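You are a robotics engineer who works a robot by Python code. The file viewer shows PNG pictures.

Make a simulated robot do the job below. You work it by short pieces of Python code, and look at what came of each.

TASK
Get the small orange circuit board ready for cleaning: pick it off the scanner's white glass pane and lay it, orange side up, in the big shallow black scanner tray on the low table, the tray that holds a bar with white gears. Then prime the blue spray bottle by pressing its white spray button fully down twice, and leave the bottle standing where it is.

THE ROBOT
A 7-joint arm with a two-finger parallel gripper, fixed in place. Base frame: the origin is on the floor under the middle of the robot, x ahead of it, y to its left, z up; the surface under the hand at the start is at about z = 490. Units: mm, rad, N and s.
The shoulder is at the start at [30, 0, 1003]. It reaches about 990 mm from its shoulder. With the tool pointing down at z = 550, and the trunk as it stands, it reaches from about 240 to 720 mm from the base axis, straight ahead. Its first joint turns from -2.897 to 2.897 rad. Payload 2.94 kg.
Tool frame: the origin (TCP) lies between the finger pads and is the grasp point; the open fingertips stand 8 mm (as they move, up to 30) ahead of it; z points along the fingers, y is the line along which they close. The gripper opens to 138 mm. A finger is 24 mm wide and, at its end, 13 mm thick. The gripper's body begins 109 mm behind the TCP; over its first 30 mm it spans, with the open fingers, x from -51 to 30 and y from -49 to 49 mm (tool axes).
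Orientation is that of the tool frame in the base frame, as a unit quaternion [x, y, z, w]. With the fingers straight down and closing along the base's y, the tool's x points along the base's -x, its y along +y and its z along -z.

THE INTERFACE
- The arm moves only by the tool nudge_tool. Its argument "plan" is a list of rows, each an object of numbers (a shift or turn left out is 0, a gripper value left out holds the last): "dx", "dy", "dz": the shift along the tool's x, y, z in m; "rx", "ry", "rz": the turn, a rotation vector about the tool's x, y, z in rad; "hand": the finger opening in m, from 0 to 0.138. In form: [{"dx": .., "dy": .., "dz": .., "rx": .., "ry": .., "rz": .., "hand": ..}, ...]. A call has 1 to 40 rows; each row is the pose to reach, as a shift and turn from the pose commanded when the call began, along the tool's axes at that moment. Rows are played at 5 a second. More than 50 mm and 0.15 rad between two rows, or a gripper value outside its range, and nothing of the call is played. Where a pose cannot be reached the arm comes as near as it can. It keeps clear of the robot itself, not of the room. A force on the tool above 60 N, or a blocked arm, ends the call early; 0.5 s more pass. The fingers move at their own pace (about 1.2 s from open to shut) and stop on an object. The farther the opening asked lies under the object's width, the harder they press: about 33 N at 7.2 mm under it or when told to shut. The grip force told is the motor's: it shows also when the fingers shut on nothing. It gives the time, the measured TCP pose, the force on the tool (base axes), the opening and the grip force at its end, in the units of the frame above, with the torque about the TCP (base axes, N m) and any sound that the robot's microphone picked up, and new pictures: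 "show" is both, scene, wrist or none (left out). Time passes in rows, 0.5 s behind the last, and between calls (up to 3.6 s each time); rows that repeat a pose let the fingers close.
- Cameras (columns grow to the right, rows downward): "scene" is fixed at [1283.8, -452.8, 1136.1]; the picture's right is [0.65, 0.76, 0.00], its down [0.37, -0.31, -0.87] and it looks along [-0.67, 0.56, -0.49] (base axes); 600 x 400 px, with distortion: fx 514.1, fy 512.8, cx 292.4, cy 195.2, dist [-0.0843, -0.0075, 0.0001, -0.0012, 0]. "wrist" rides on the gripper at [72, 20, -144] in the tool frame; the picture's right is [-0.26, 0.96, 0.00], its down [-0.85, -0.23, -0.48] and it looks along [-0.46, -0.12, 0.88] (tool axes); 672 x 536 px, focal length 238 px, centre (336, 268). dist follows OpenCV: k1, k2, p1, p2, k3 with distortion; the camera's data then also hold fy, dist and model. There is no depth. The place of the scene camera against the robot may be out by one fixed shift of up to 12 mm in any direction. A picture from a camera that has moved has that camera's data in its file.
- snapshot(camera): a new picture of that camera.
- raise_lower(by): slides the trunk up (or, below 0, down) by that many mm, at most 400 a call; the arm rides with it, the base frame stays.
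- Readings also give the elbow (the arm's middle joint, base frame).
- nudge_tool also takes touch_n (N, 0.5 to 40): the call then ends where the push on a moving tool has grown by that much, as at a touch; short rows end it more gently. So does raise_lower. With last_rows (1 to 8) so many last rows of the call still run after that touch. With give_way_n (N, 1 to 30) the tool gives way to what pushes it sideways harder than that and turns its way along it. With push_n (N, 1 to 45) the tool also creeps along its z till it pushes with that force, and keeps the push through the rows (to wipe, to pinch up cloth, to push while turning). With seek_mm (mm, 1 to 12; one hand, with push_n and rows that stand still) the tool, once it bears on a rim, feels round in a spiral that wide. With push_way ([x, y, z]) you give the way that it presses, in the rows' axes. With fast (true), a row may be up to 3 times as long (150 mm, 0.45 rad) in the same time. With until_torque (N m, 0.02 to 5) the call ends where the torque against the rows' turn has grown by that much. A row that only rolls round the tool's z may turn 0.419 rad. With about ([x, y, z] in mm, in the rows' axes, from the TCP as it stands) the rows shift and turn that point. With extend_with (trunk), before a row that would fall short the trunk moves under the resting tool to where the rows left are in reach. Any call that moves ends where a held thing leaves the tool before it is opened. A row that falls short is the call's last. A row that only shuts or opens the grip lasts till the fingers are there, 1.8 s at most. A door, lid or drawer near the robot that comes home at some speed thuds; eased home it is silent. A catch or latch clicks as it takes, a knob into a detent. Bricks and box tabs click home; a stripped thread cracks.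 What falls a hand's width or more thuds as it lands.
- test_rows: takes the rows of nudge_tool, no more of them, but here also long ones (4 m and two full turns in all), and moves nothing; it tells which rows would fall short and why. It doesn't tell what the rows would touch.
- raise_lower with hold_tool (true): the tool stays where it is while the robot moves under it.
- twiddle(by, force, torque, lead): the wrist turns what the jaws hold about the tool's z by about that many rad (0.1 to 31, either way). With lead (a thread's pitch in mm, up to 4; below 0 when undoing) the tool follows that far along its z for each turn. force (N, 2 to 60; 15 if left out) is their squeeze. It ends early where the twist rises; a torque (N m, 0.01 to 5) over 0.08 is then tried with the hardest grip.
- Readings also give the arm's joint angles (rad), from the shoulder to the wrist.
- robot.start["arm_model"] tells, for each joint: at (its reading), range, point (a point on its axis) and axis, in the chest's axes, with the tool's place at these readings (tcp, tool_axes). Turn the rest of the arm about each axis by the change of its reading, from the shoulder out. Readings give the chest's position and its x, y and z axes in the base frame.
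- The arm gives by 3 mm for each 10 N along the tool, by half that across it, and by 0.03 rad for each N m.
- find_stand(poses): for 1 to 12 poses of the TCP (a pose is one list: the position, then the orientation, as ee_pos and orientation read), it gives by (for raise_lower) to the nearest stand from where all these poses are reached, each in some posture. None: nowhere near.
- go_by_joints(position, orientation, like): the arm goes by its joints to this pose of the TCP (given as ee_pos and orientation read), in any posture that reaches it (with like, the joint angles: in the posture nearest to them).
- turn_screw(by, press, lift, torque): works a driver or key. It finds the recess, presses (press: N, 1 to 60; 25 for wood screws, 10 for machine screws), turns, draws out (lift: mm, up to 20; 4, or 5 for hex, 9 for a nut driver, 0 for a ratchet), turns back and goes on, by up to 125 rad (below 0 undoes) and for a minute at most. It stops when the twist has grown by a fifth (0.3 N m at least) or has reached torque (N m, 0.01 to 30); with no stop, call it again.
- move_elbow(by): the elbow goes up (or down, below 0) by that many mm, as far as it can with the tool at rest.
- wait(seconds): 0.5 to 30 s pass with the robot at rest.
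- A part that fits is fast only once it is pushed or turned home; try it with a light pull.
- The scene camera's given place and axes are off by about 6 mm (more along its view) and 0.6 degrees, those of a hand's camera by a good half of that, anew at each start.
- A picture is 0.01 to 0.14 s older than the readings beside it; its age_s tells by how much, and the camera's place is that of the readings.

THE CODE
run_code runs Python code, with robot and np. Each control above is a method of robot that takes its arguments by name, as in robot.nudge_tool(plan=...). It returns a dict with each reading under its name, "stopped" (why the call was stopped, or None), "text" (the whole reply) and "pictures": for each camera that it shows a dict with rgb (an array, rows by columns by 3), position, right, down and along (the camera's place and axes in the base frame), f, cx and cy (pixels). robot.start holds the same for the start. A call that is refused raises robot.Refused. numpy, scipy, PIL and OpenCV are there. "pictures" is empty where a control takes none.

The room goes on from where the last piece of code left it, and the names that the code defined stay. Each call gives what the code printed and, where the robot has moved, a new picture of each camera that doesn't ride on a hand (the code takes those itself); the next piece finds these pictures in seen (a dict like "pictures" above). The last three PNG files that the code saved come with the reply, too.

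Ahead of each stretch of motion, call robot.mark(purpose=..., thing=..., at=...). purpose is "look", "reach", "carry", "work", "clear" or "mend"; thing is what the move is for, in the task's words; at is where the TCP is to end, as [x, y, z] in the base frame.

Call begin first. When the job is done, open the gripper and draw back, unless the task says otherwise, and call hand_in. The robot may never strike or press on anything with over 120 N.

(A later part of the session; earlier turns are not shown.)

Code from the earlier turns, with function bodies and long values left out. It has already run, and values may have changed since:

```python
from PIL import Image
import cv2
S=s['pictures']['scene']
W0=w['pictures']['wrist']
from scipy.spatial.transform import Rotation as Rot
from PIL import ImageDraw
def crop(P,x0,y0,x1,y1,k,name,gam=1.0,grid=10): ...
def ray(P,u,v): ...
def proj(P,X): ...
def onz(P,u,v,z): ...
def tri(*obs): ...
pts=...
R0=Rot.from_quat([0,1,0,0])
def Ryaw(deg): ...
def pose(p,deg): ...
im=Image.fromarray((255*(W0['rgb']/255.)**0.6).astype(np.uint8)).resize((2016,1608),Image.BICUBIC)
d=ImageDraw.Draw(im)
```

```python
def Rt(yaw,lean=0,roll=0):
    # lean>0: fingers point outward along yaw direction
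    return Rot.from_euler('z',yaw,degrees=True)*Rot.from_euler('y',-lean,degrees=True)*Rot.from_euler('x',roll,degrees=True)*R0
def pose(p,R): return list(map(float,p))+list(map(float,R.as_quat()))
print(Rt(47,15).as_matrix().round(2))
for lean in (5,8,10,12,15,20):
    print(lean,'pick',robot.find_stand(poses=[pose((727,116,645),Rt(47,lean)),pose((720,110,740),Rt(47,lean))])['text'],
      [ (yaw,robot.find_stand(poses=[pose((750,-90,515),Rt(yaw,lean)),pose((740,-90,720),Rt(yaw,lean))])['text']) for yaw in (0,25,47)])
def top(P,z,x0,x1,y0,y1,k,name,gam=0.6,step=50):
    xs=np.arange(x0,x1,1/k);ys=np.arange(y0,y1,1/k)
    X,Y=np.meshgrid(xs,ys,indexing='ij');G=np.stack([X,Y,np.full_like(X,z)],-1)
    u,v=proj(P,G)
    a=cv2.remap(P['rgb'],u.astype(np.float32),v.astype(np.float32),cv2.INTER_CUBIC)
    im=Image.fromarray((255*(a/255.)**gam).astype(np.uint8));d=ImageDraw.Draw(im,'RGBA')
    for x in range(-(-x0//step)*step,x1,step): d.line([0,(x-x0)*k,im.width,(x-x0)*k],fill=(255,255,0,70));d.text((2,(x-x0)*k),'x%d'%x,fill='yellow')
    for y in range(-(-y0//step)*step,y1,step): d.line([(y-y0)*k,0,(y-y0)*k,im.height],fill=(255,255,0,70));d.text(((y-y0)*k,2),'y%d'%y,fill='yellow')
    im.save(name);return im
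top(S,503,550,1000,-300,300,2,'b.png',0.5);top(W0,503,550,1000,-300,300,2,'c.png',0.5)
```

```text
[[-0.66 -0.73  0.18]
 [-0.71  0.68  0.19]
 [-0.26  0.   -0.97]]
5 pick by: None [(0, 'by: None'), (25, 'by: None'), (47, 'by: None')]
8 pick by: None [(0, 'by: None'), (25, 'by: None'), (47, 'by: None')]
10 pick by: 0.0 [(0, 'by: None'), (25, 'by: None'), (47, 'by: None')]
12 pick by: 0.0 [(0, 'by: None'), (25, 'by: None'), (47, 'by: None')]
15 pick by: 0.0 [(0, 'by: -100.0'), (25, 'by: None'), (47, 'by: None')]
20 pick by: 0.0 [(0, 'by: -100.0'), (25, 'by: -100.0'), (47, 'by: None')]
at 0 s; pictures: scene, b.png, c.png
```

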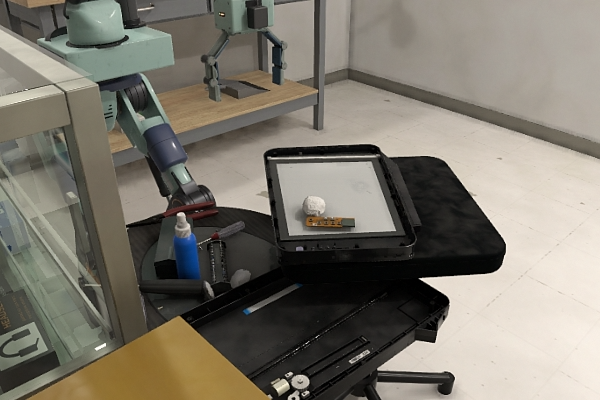

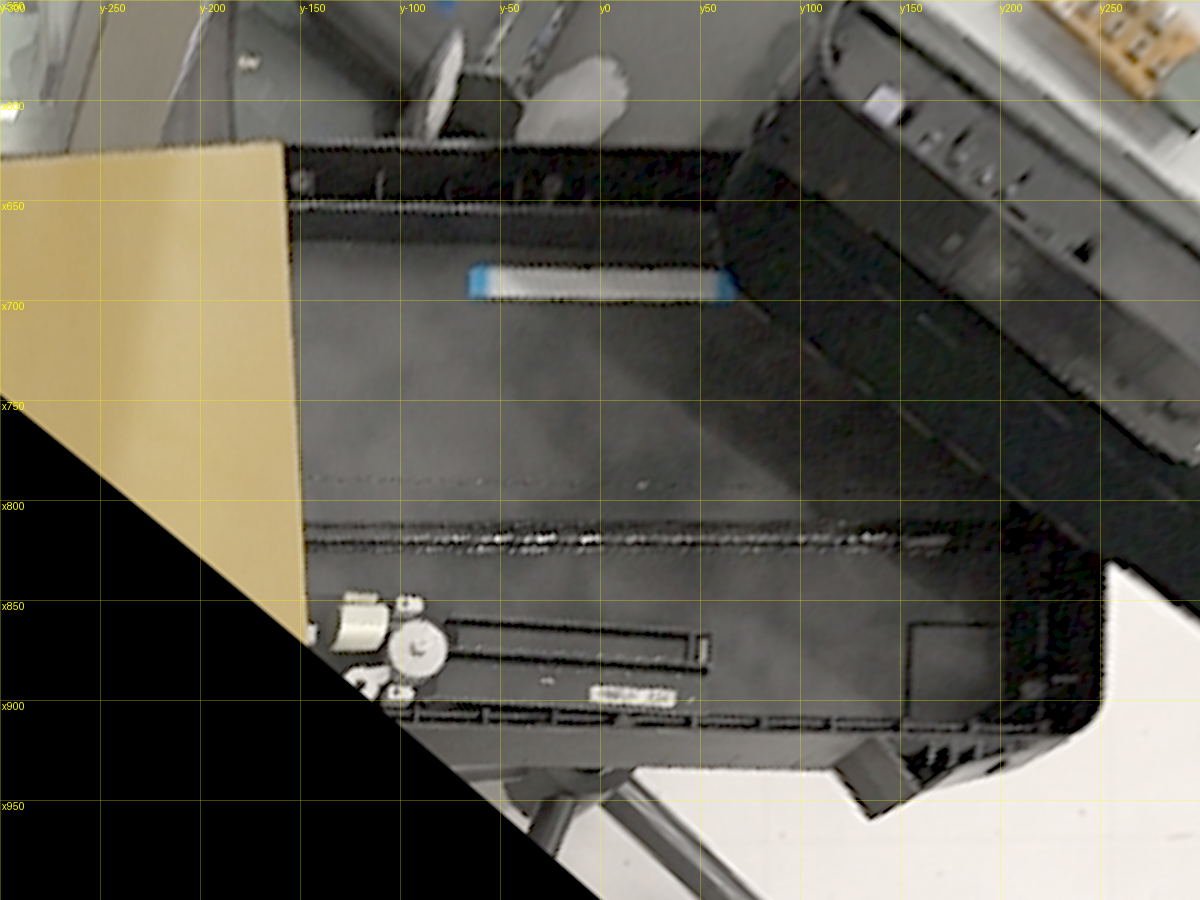

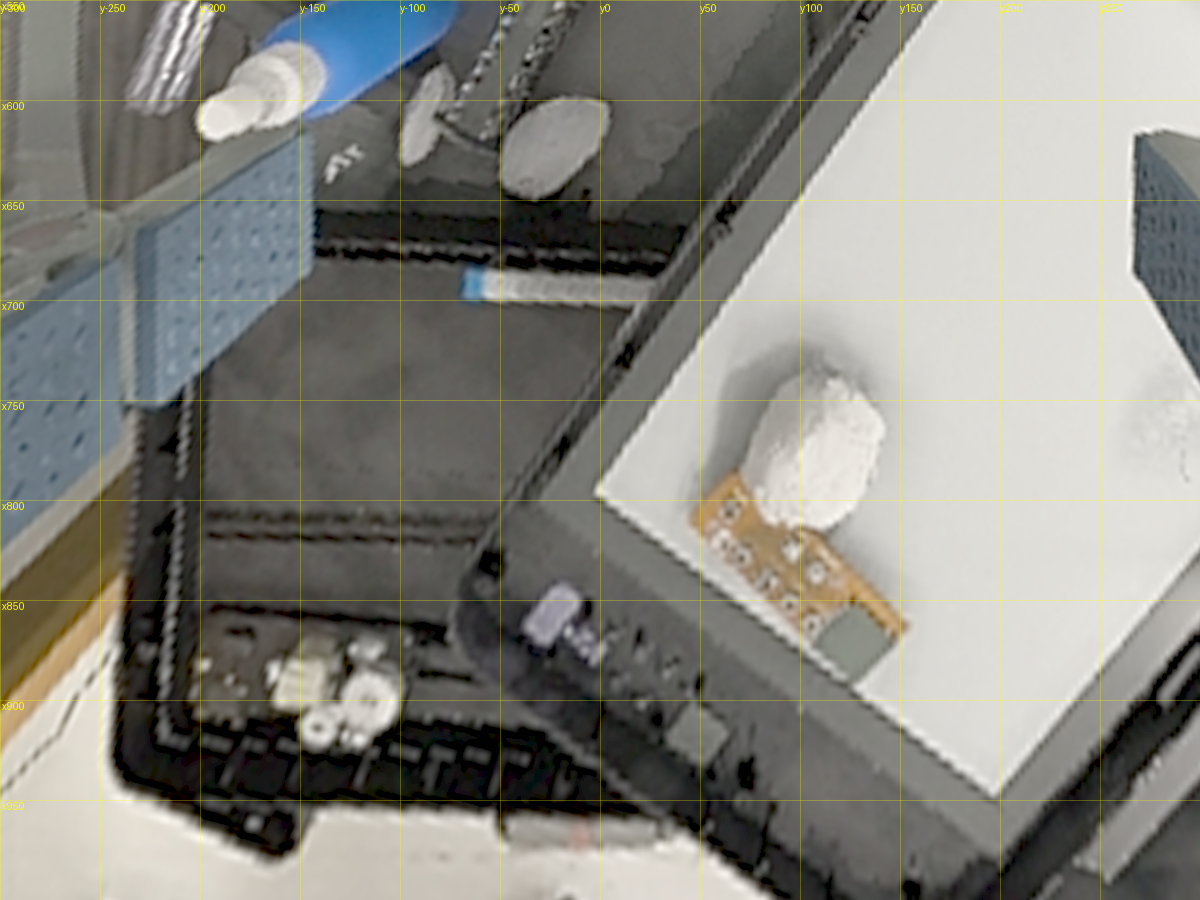

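```python
last=robot.start
def cur(): return np.array(last['ee_pos'],float),Rot.from_quat(last['orientation'])
def rows_for(poses,base=None):
    p0,Rc=base or cur();out=[]
    for p,R,h in poses:
        d=Rc.inv().apply(np.array(p)-p0)/1000;r=(Rc.inv()*R).as_rotvec()
        row=dict(dx=d[0],dy=d[1],dz=d[2],rx=r[0],ry=r[1],rz=r[2])
        if h is not None: row['hand']=min(max(h/1000,0),0.138)
        out.append({k:float(v) for k,v in row.items()})
    return out
from math import comb
def path(ctrl,R1,n,h0=None,h1=None,rs=(0,1),hs=(0,1)):
    p0,Rc=cur();C=[p0]+[np.array(c,float) for c in ctrl];m=len(C)-1;rv=(Rc.inv()*R1).as_rotvec();out=[]
    for i in range(1,n+1):
        t=i/n;s=(1-np.cos(np.pi*t))/2
        p=sum(comb(m,k)*s**k*(1-s)**(m-k)*C[k] for k in range(m+1))
        a=np.clip((s-rs[0])/(rs[1]-rs[0]),0,1);b=np.clip((s-hs[0])/(hs[1]-hs[0]),0,1)
        out.append((p,Rc*Rot.from_rotvec(rv*a),None if h1 is None else h0+(h1-h0)*b))
    return out
def go(rows,**k):
    global last
    last=robot.nudge_tool(plan=rows,**k);print(last['text']);return last
Rg=Rt(47,16);zg=Rg.apply([0,0,1])
tip=np.array([727,114,635.]);pre=tip-zg*85
rows=rows_for(path([(620,100,815),pre],Rg,13,138,54))
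t=robot.test_rows(plan=rows);print(pre,t['text'])
```

```text
[711.02134091  96.86498596 716.70724415] every row is in reach
at 0 s; pictures: scene
```

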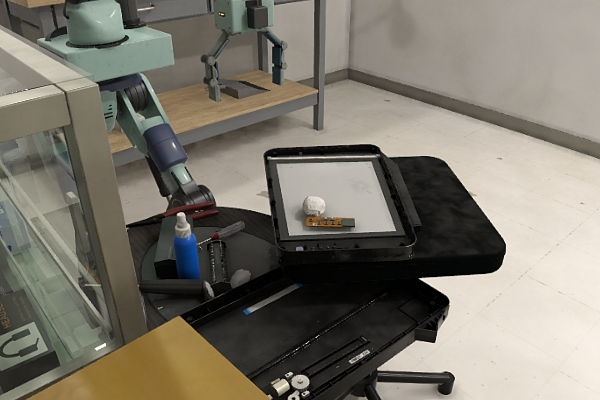

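```python
robot.mark(purpose='reach',thing='small orange circuit board',at=[float(x) for x in pre])
r=go(rows,show='both');W1=r['pictures']['wrist'];S1=r['pictures']['scene']
Image.fromarray(W1['rgb']).resize((1344,1072),Image.LANCZOS).save('w.png')
crop(S1,260,130,400,260,9,'a.png')
```

```text
t: 3.0
ee_pos: [711.3, 95.5, 715.1]
orientation: [-0.396, 0.907, 0.057, 0.127]
wrist_force: [0.0, 0.3, 0.2]
wrist_torque: [-0.03, -0.01, -0.03]
grip_width: 55.4
grasp_force: 0.0
joint angles: [0.112, 1.07, 0.335, 1.152, -0.136, 0.75, -0.707]
elbow: [359.9, -26.9, 1149.6]
joints allow a turn about the tool's z of: [4.189, -2.618]
trunk travel left (down, up): [-223.0, 231.0]
chest position: [-0.4, -0.5, 1002.5]
chest axes: [[1.0, 0.0, -0.0001], [0.0, 1.0, 0.0], [0.0001, 0.0, 1.0]]
at 3 s; pictures: scene, w.png, a.png
```

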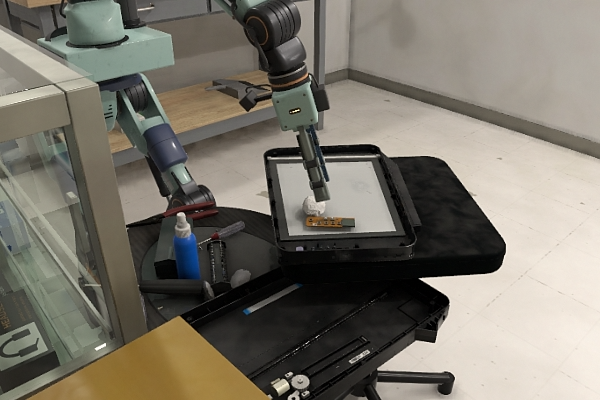

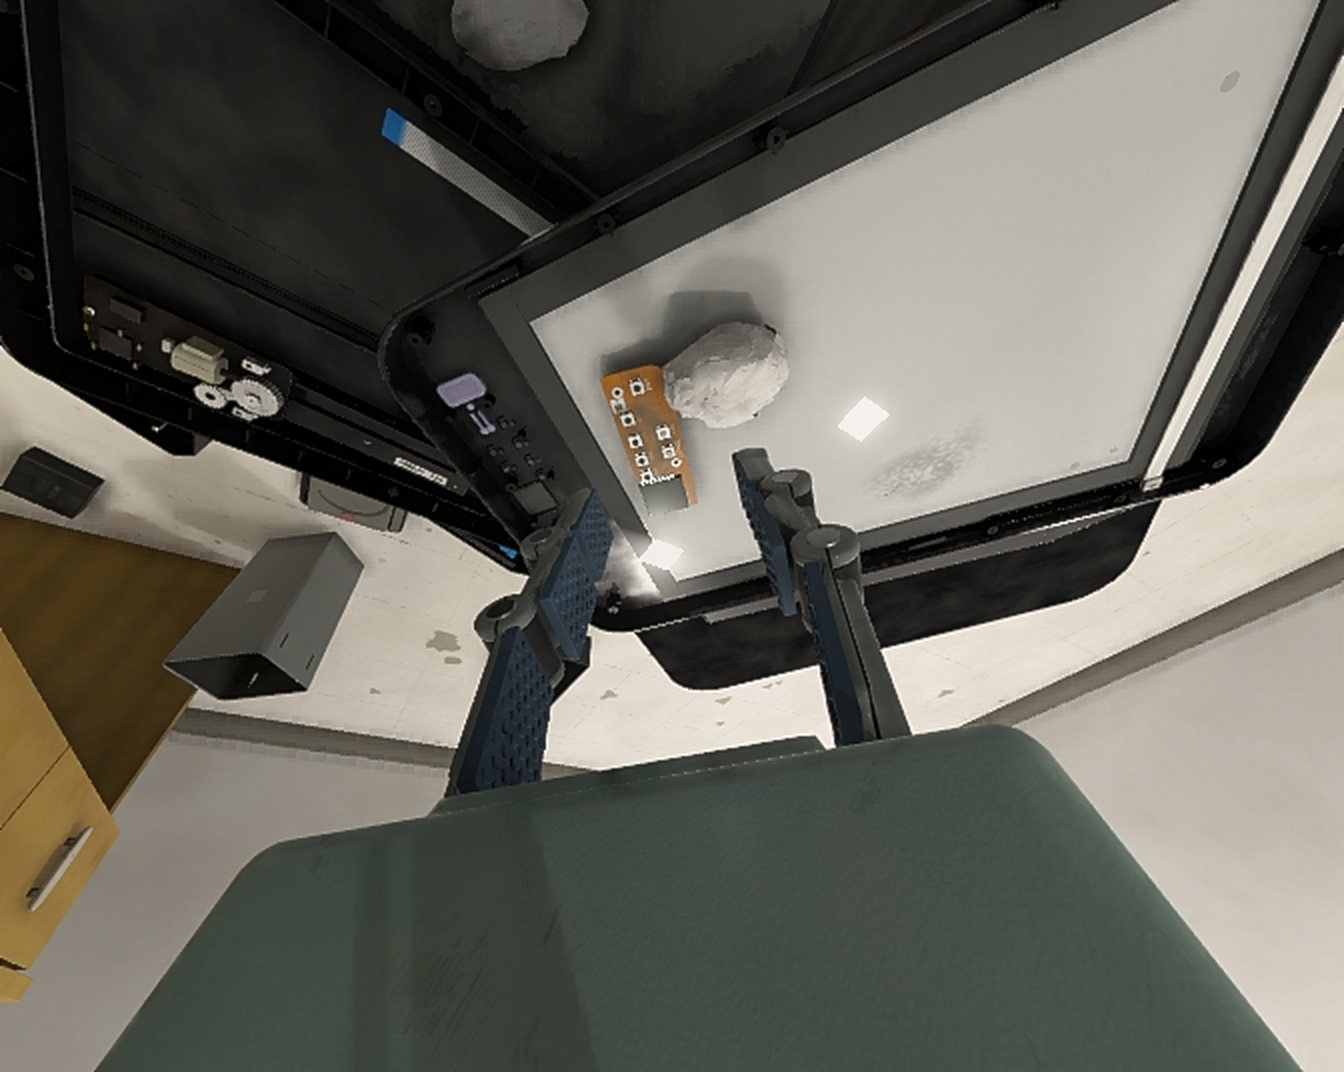

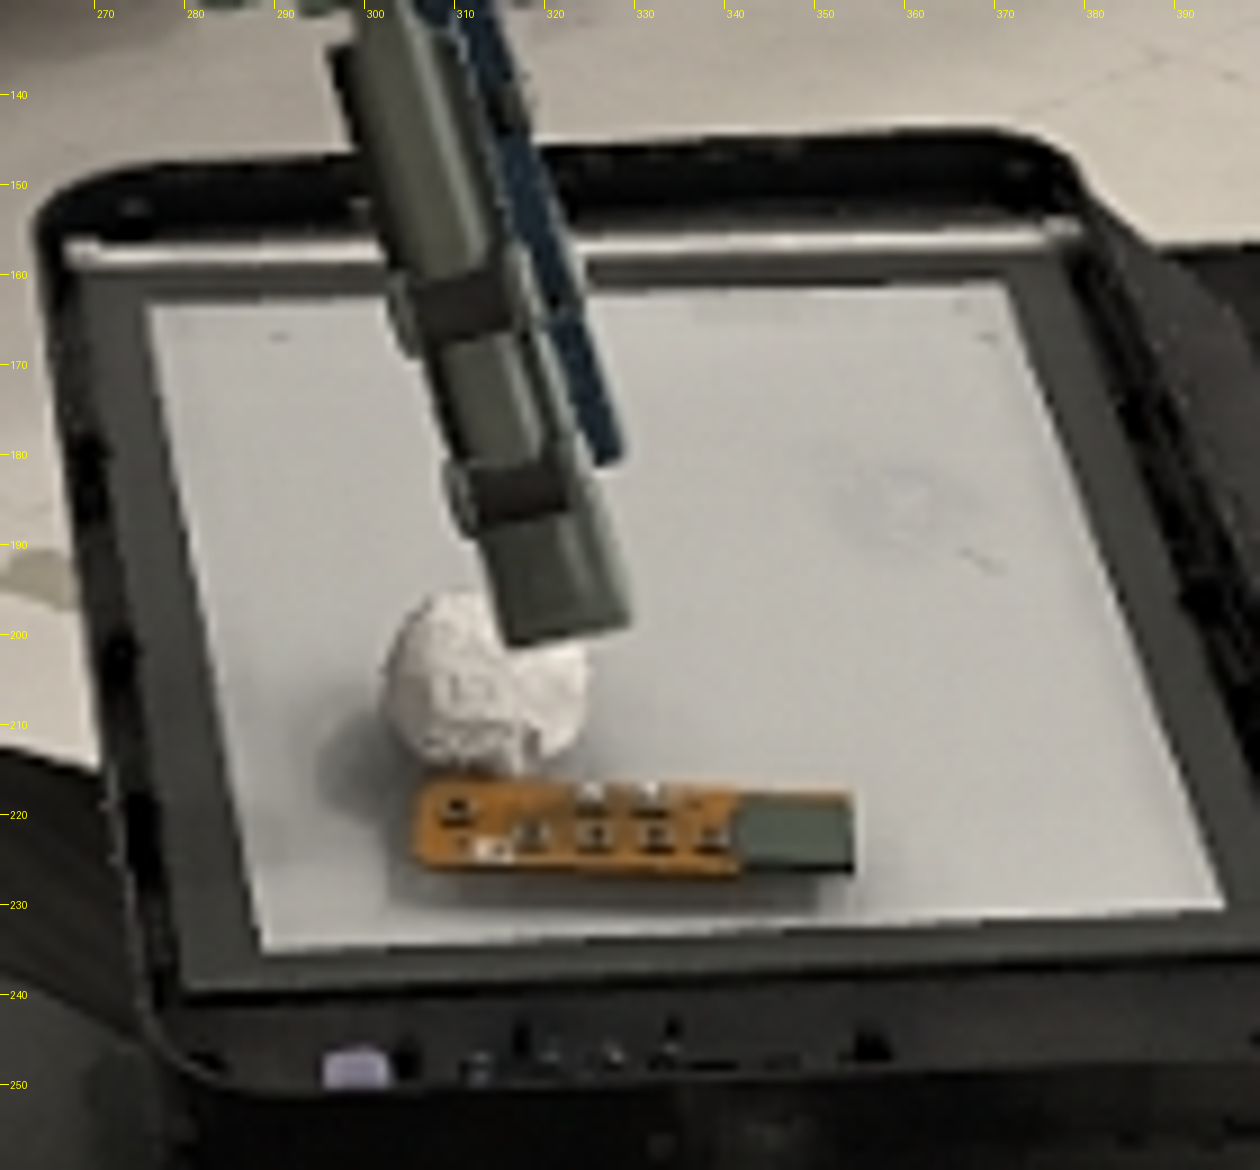

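```python
print({k:v for k,v in W1.items() if k!='rgb'})
W1=robot.snapshot(camera='wrist')['pictures']['wrist']
print({k:v for k,v in W1.items() if k!='rgb'})
crop(W1,250,145,410,305,8,'a.png')
crop(W0,380,140,540,270,8,'b.png')
crop(W1,70,40,260,260,6,'c.png',0.6)
```

```text
{'position': array([623.8,  29.5, 833.7]), 'right': array([-0.5357,  0.8411,  0.075 ]), 'down': array([0.6365, 0.3439, 0.6903]), 'along': array([ 0.5549,  0.4176, -0.7196]), 'f': 237.7, 'cx': 336.0, 'cy': 268.0, 'age_s': 0.025}
{'position': array([623.8,  29.5, 833.7]), 'right': array([-0.5357,  0.8411,  0.075 ]), 'down': array([0.6365, 0.3439, 0.6903]), 'along': array([ 0.5549,  0.4176, -0.7196]), 'f': 237.7, 'cx': 336.0, 'cy': 268.0, 'age_s': 0.025}
at 3 s; pictures: a.png, b.png, c.png
```

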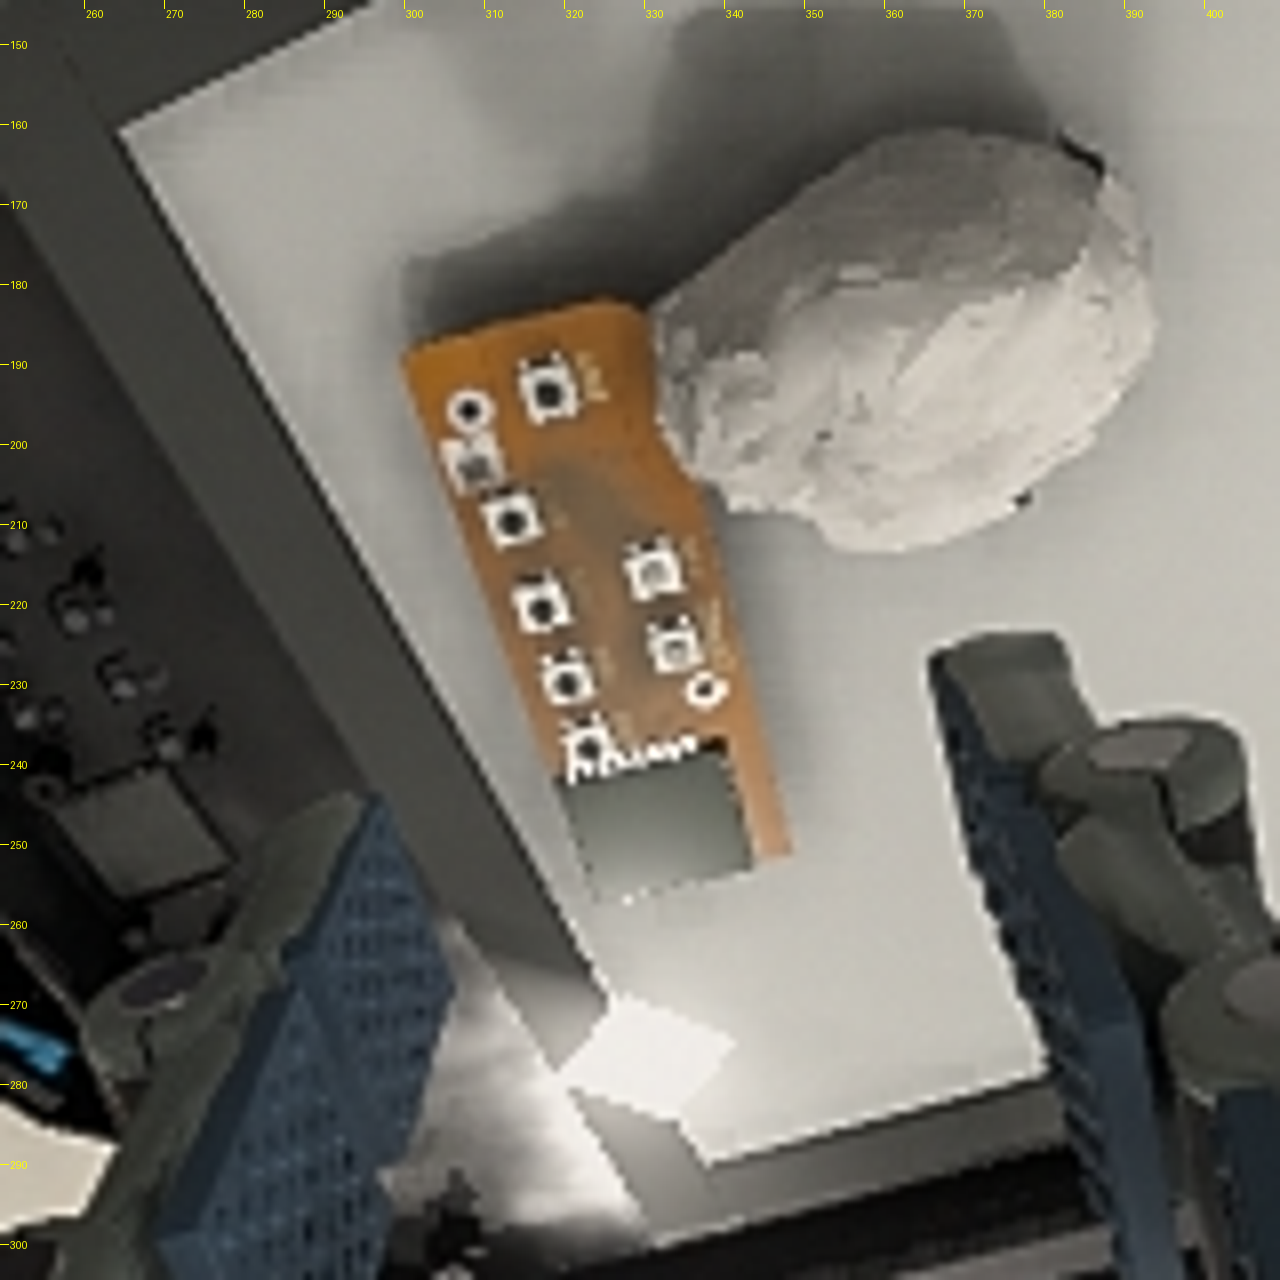

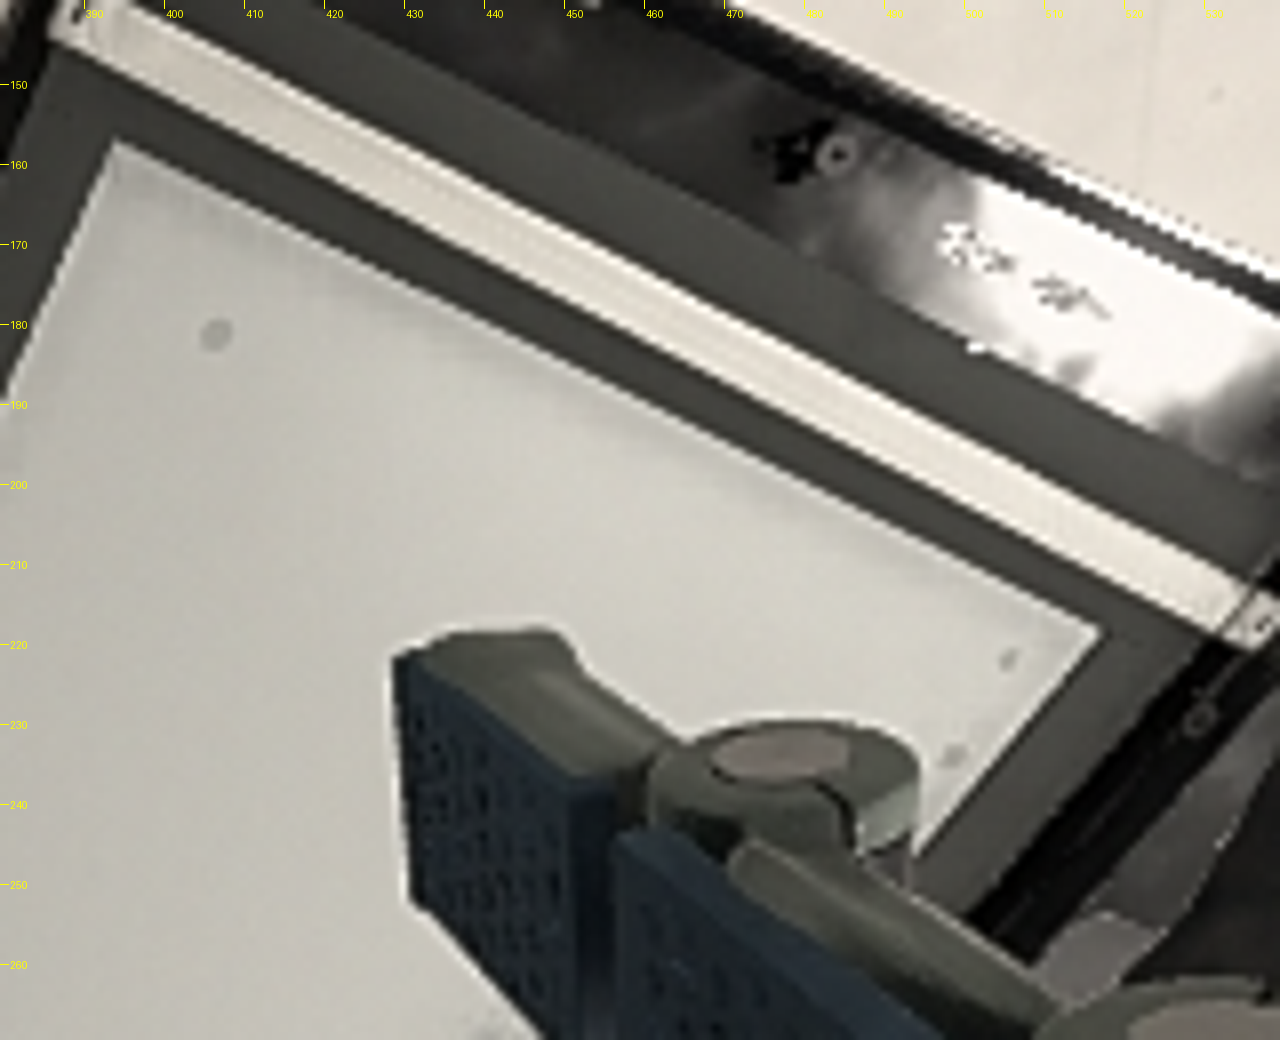

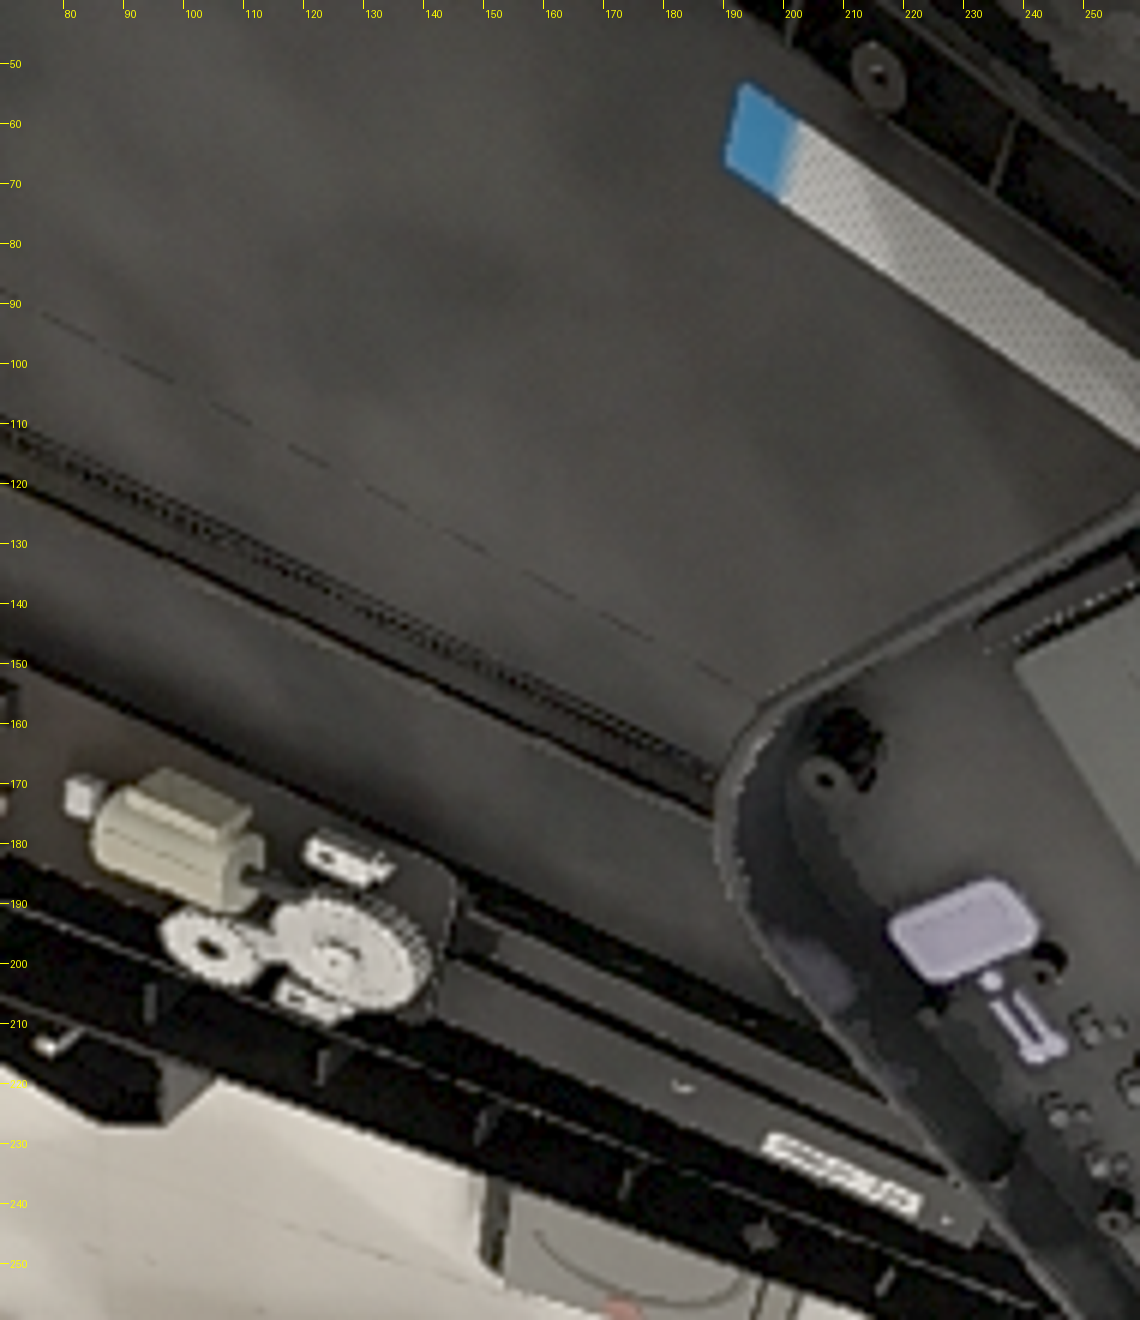

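```python
from scipy.optimize import least_squares
T={'W0':(np.array(robot.start['ee_pos']),Rot.from_quat(robot.start['orientation'])),'W1':cur()}
CAM={'S':S,'W0':W0,'W1':W1}
for k in T:
    p,R=T[k];P=CAM[k];print(R.inv().apply(P['position']-p).round(1),R.inv().apply(P['along']).round(4),R.inv().apply(P['right']).round(4))
OBS={k:{'S':a,'W0':b} for k,(a,b) in pts.items()}
OBS['paneBL']={'S':(275.8,163.3),'W0':(393.8,156.8)}
OBS['paneBR']={'S':(371,161),'W0':(517.3,218.2),'W1':(564.5,230.5)}
for k,v in {'paneFL':(264,160.8),'paneFR':(338,290),'btn1':(318,193.5),'btn_a':(313.5,209.7),'btn_b':(317.2,220.6),'btn_c':(320.3,229.8),'btn_d':(323,238),
 'cFL':(299.3,188.5),'cBR':(348.6,251.2),'lcdFR':(324.2,258),'wad':(362,187),'ribbon':(196.2,63),'gear':(126,199.3)}.items(): OBS[k]['W1']=v
OBS['spot']={'S':(290.5,166.8),'W0':(406.5,181.2),'W1':(614.7,40.5)}
OBS['spot2']={'S':(366.5,163.5),'W0':(505.5,221.9),'W1':(556.7,225.3)}
OBS['lav']={'W0':(324.2,335),'W1':(230.3,194.5)}
OBS['wb1']={'S':(325.3,217.3),'W0':(366.6,316.4),'W1':(331.3,216)}
OBS['wb2']={'S':(331.8,217.3),'W0':(371.9,319),'W1':(334,225.7)}
SIG={'wad':4,'cBL':2,'cFL':1.5,'bottle top':1,'gear':1}
def adj(name,x):
    P=dict(CAM[name]);e=x[:6] if name[0]=='S' else x[6:12]
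    M=np.stack([P['right'],P['down'],P['along']],1)
    P['position']=P['position']+M@e[:3];M=M@Rot.from_rotvec(e[3:]).as_matrix()
    P['right'],P['down'],P['along']=M.T;return P
# finger features: (camera, tool pose, tool xyz with z = offset + tip ext index, px)
FING=[('W0','W0',(11.5,69.05),0,(428.5,221.8)),('W0','W0',(-11.5,69.05),0,(430.7,252.3)),('W0','W0',(11.5,-69.05),0,(241.5,268.3)),('W0','W0',(-11.5,-69.05),0,(254.7,293.5)),
 ('W1','W1',(11.5,27.7),1,(365.2,226.3)),('W1','W1',(11.5,-27.7),1,(297,243.5)),('W1','W1',(-11.5,-27.7),1,(306.4,267.5)),
 ('S','W1',(12,-40),1,(315.7,201.6)),('S','W1',(-12,-40),1,(329.6,199)),('S','W1',(-11.5,27.7),1,(328.7,180.7))]
def solve():
    keys=list(OBS);X0=[tri(*[(CAM[c],*uv) for c,uv in OBS[k].items()])[0] for k in keys]
    def res(x):
        C={c:adj(c,x) for c in CAM};r=[x[:3]/8,x[3:6]/0.01,x[6:9]/3,x[9:12]/0.006,[(x[12]-8)/1,(x[13]-27)/6,(x[14]-30)/6,(x[15]-30)/6]]
        for i,k in enumerate(keys):
            for c,uv in OBS[k].items(): r.append((proj(C[c],x[16+3*i:19+3*i])-uv)/SIG.get(k,0.5))
        for c,t,xy,j,uv in FING:
            r.append((proj(C[c],T[t][0]+T[t][1].apply([*xy,x[12+j]]))-uv)/0.8)
        return np.concatenate(r)
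    o=least_squares(res,np.concatenate([np.zeros(12),[8,27,30,30],np.ravel(X0)]),loss='soft_l1',x_scale='jac')
    x=o.x;print('cost',o.cost,len(o.fun),'max',abs(o.fun).max());print(x[:16].round(4));print(o.fun[-2*len(FING):].round(1))
    return {c:adj(c,x) for c in CAM},{k:x[16+3*i:19+3*i] for i,k in enumerate(keys)},x
np.set_printoptions(suppress=True)
C,PT,xs=solve()
for k,v in PT.items(): print(k,v.round(1))
```

```text
[  72.9   19.6 -145.1] [-0.4589 -0.126   0.8795] [-2.640e-01  9.646e-01  4.000e-04]
[  71.    19.7 -143.7] [-0.4585 -0.1254  0.8799] [-2.632e-01  9.648e-01  3.000e-04]
cost 11.73007793947173 160 max 2.044160063780632
[-2.1699 16.3533 -1.8255 -0.0033  0.0074  0.0028  0.1817 -2.2661 -5.2505
 -0.0072  0.0062 -0.0003  7.8042 29.405  30.     30.    ]
[-0.4  0.7 -0.  -0.4  0.7  1.   0.3 -0.1 -0.7 -0.7 -0.2 -0.4 -0.5 -0.1
 -0.3  0.2 -0.7 -0.4 -1.1 -0.5]
paneFL [710.1  30.2 616.1]
paneFR [825.3 183.5 617.7]
paneBL [466.2 198.3 615.6]
paneBR [601.  369.3 617.8]
btn1 [708.   83.4 627.1]
btn_a [725.2  88.  627.2]
btn_b [734.   97.2 627.5]
btn_c [742.2 105.7 627.5]
btn_d [750.  113.7 627.6]
cFL [714.1  66.7 623.3]
cBL [693.4  85.7 625.5]
cBR [753.5 150.9 624.6]
lcdFR [774.6 129.9 626.9]
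wad [680.6 114.4 631.3]
bottle top [557.1 -97.9 641.1]
ribbon [703.  -65.6 489.5]
gear [ 899.7 -109.7  511.1]
spot [502.8 211.5 615.9]
spot2 [602.6 352.4 617.3]
lav [755.   14.7 617.9]
wb1 [722.1 107.  627.6]
wb2 [730.4 115.5 628. ]
at 3 s; pictures: none, as the robot has not moved
```

```python
for k in ('paneFL','btn1','btn_c','cBR','ribbon','spot'):
    print(k,tri((W0,*OBS[k]['W0']),(W1,*OBS[k]['W1'])))
for n,uv in dict(FL=(299.3,188.5),F2=(318.7,241.5),BR=(348.6,251.2),B2=(338,208),BL=(330,181.5)).items():
    print(n,onz(C['W1'],*uv,624.3).round(1))
top(C['W1'],624.3,630,830,10,210,5,'a.png',0.9,20)
```

```text
paneFL (array([712.8,  28.9, 611.1]), [2.8, 2.8])
btn1 (array([709.8,  82.3, 623.7]), [2.8, 2.8])
btn_c (array([742.5, 103.9, 625.9]), [2.7, 2.7])
cBR (array([754.5, 148.9, 621.8]), [2.6, 2.6])
ribbon (array([706.9, -70. , 479. ]), [2.1, 2.1])
spot (array([505.7, 210.6, 612.5]), [2.9, 2.9])
FL [713.8  66.8 624.3]
F2 [758.6 113.3 624.3]
BR [753.9 150.9 624.3]
B2 [712.6 109.1 624.3]
BL [693.5  87.8 624.3]
at 3 s; pictures: a.png
```

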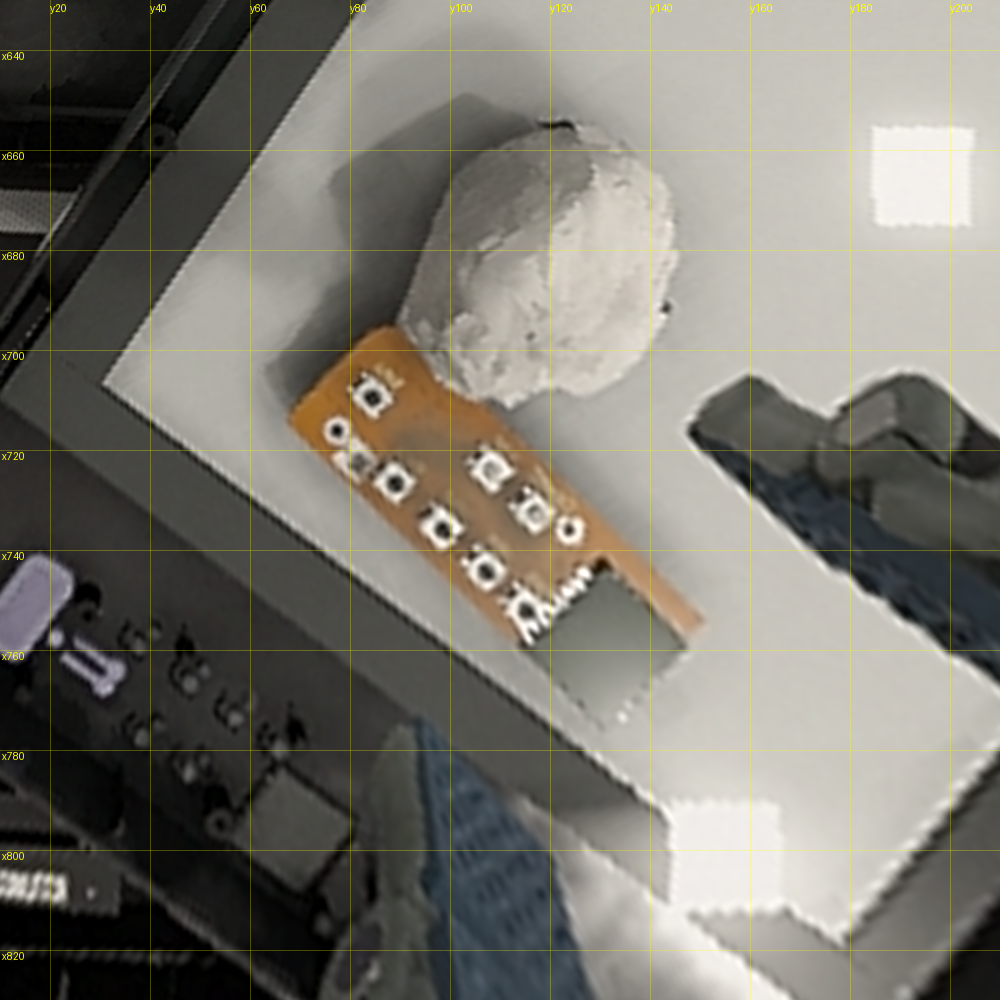

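```python
for lean in (13,14,15,16,18,20):
    R=Rt(45.7,lean);g=np.array([742.3,117.5,617+12*np.sin(np.radians(lean))])-R.apply([0,0,29.5])
    R2=Rt(-4,lean);q=np.array([760,-108,489+12*np.sin(np.radians(lean))])-R2.apply([0,0,29.5])
    print(lean,g.round(1),robot.find_stand(poses=[pose(g,R),pose(g+[0,0,40],R)])['text'],q.round(1),robot.find_stand(poses=[pose(q,R2)])['text'],robot.find_stand(poses=[pose(q,R2),pose(g,R),pose(g+[-5,-5,70],R)])['text'])
    print('   ',robot.test_rows(plan=rows_for([(g,R,None),(g+[-5,-5,70],R,None),(q+[-15,0,190],R2,None),(q,R2,None)]))['text'])
top(C['W1'],489,640,900,-260,60,4,'a.png',0.5,20)
```

```text
13 [737.7 112.8 648.4] by: 0.0 [ 753.4 -107.5  520.4] by: -200.0 by: None
    every row is in reach
14 [737.3 112.4 648.5] by: 0.0 [ 752.9 -107.5  520.5] by: -200.0 by: -100.0
    every row is in reach
15 [737.  112.  648.6] by: 0.0 [ 752.4 -107.5  520.6] by: -200.0 by: -100.0
    every row is in reach
16 [736.6 111.7 648.7] by: 0.0 [ 751.9 -107.4  520.7] by: -200.0 by: -100.0
    every row is in reach
18 [735.9 111.  648.8] by: 0.0 [ 750.9 -107.4  520.8] by: -200.0 by: -100.0
    every row is in reach
20 [735.3 110.3 648.8] by: -100.0 [ 749.9 -107.3  520.8] by: -200.0 by: -100.0
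    every row is in reach
at 3 s; pictures: scene, a.png
```

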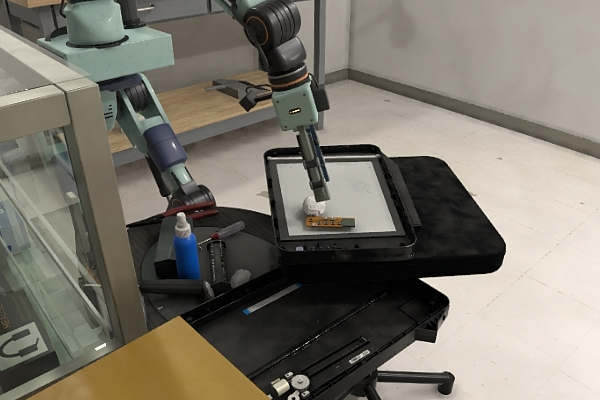

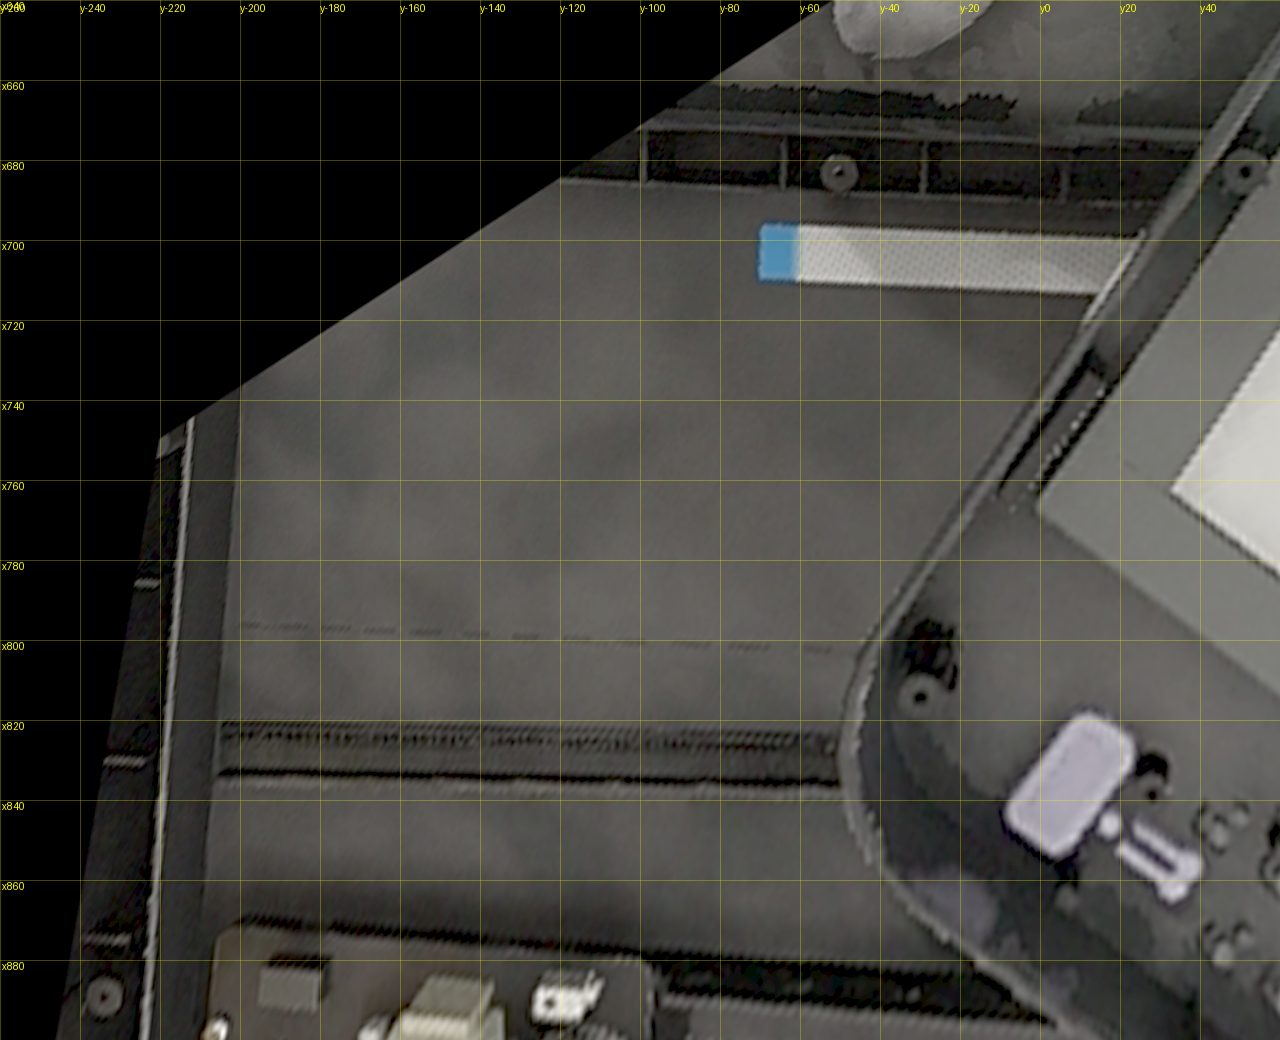

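```python
LEAN=15;Rg=Rt(45.7,LEAN)
g=np.array([742.3,117.5,617+12*np.sin(np.radians(LEAN))])-Rg.apply([0,0,29.5])
ps=path([g+[0,0,35],g+[0,0,6]],Rg,9,55,46,hs=(0,0.5))[:-1]
ps+=[(g+[0,0,z],Rg,46) for z in np.arange(6,-7,-1.2)]
ps+=[(ps[-1][0]+[0,0,1.5],Rg,46)]
rows=rows_for(ps);print(robot.test_rows(plan=rows)['text'])
robot.mark(purpose='reach',thing='small orange circuit board',at=[float(x) for x in g])
r=go(rows,show='both',touch_n=2.5,last_rows=1);W2=r['pictures']['wrist'];S2=r['pictures']['scene']
print(g)
crop(W2,240,140,440,320,7,'b.png')
crop(S2,270,160,400,260,10,'a.png')
```

```text
every row is in reach
t: 7.7
ee_pos: [736.6, 112.5, 657.4]
orientation: [-0.383, 0.915, 0.048, 0.12]
wrist_force: [-0.4, -0.4, 0.1]
wrist_torque: [0.01, 0.02, -0.03]
grip_width: 47.4
grasp_force: 0.0
joint angles: [0.033, 1.257, 0.295, 0.927, -0.148, 0.78, -0.663]
elbow: [384.6, -2.0, 1081.9]
joints allow a turn about the tool's z of: [4.189, -2.618]
a touch in row 12; it went on from row 20
trunk travel left (down, up): [-223.0, 231.0]
chest position: [-0.6, -0.5, 1002.5]
chest axes: [[1.0, 0.0, 0.0001], [0.0, 1.0, 0.0], [-0.0001, 0.0, 1.0]]
[736.96748627 112.03557016 648.60064042]
at 8 s; pictures: scene, b.png, a.png
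```

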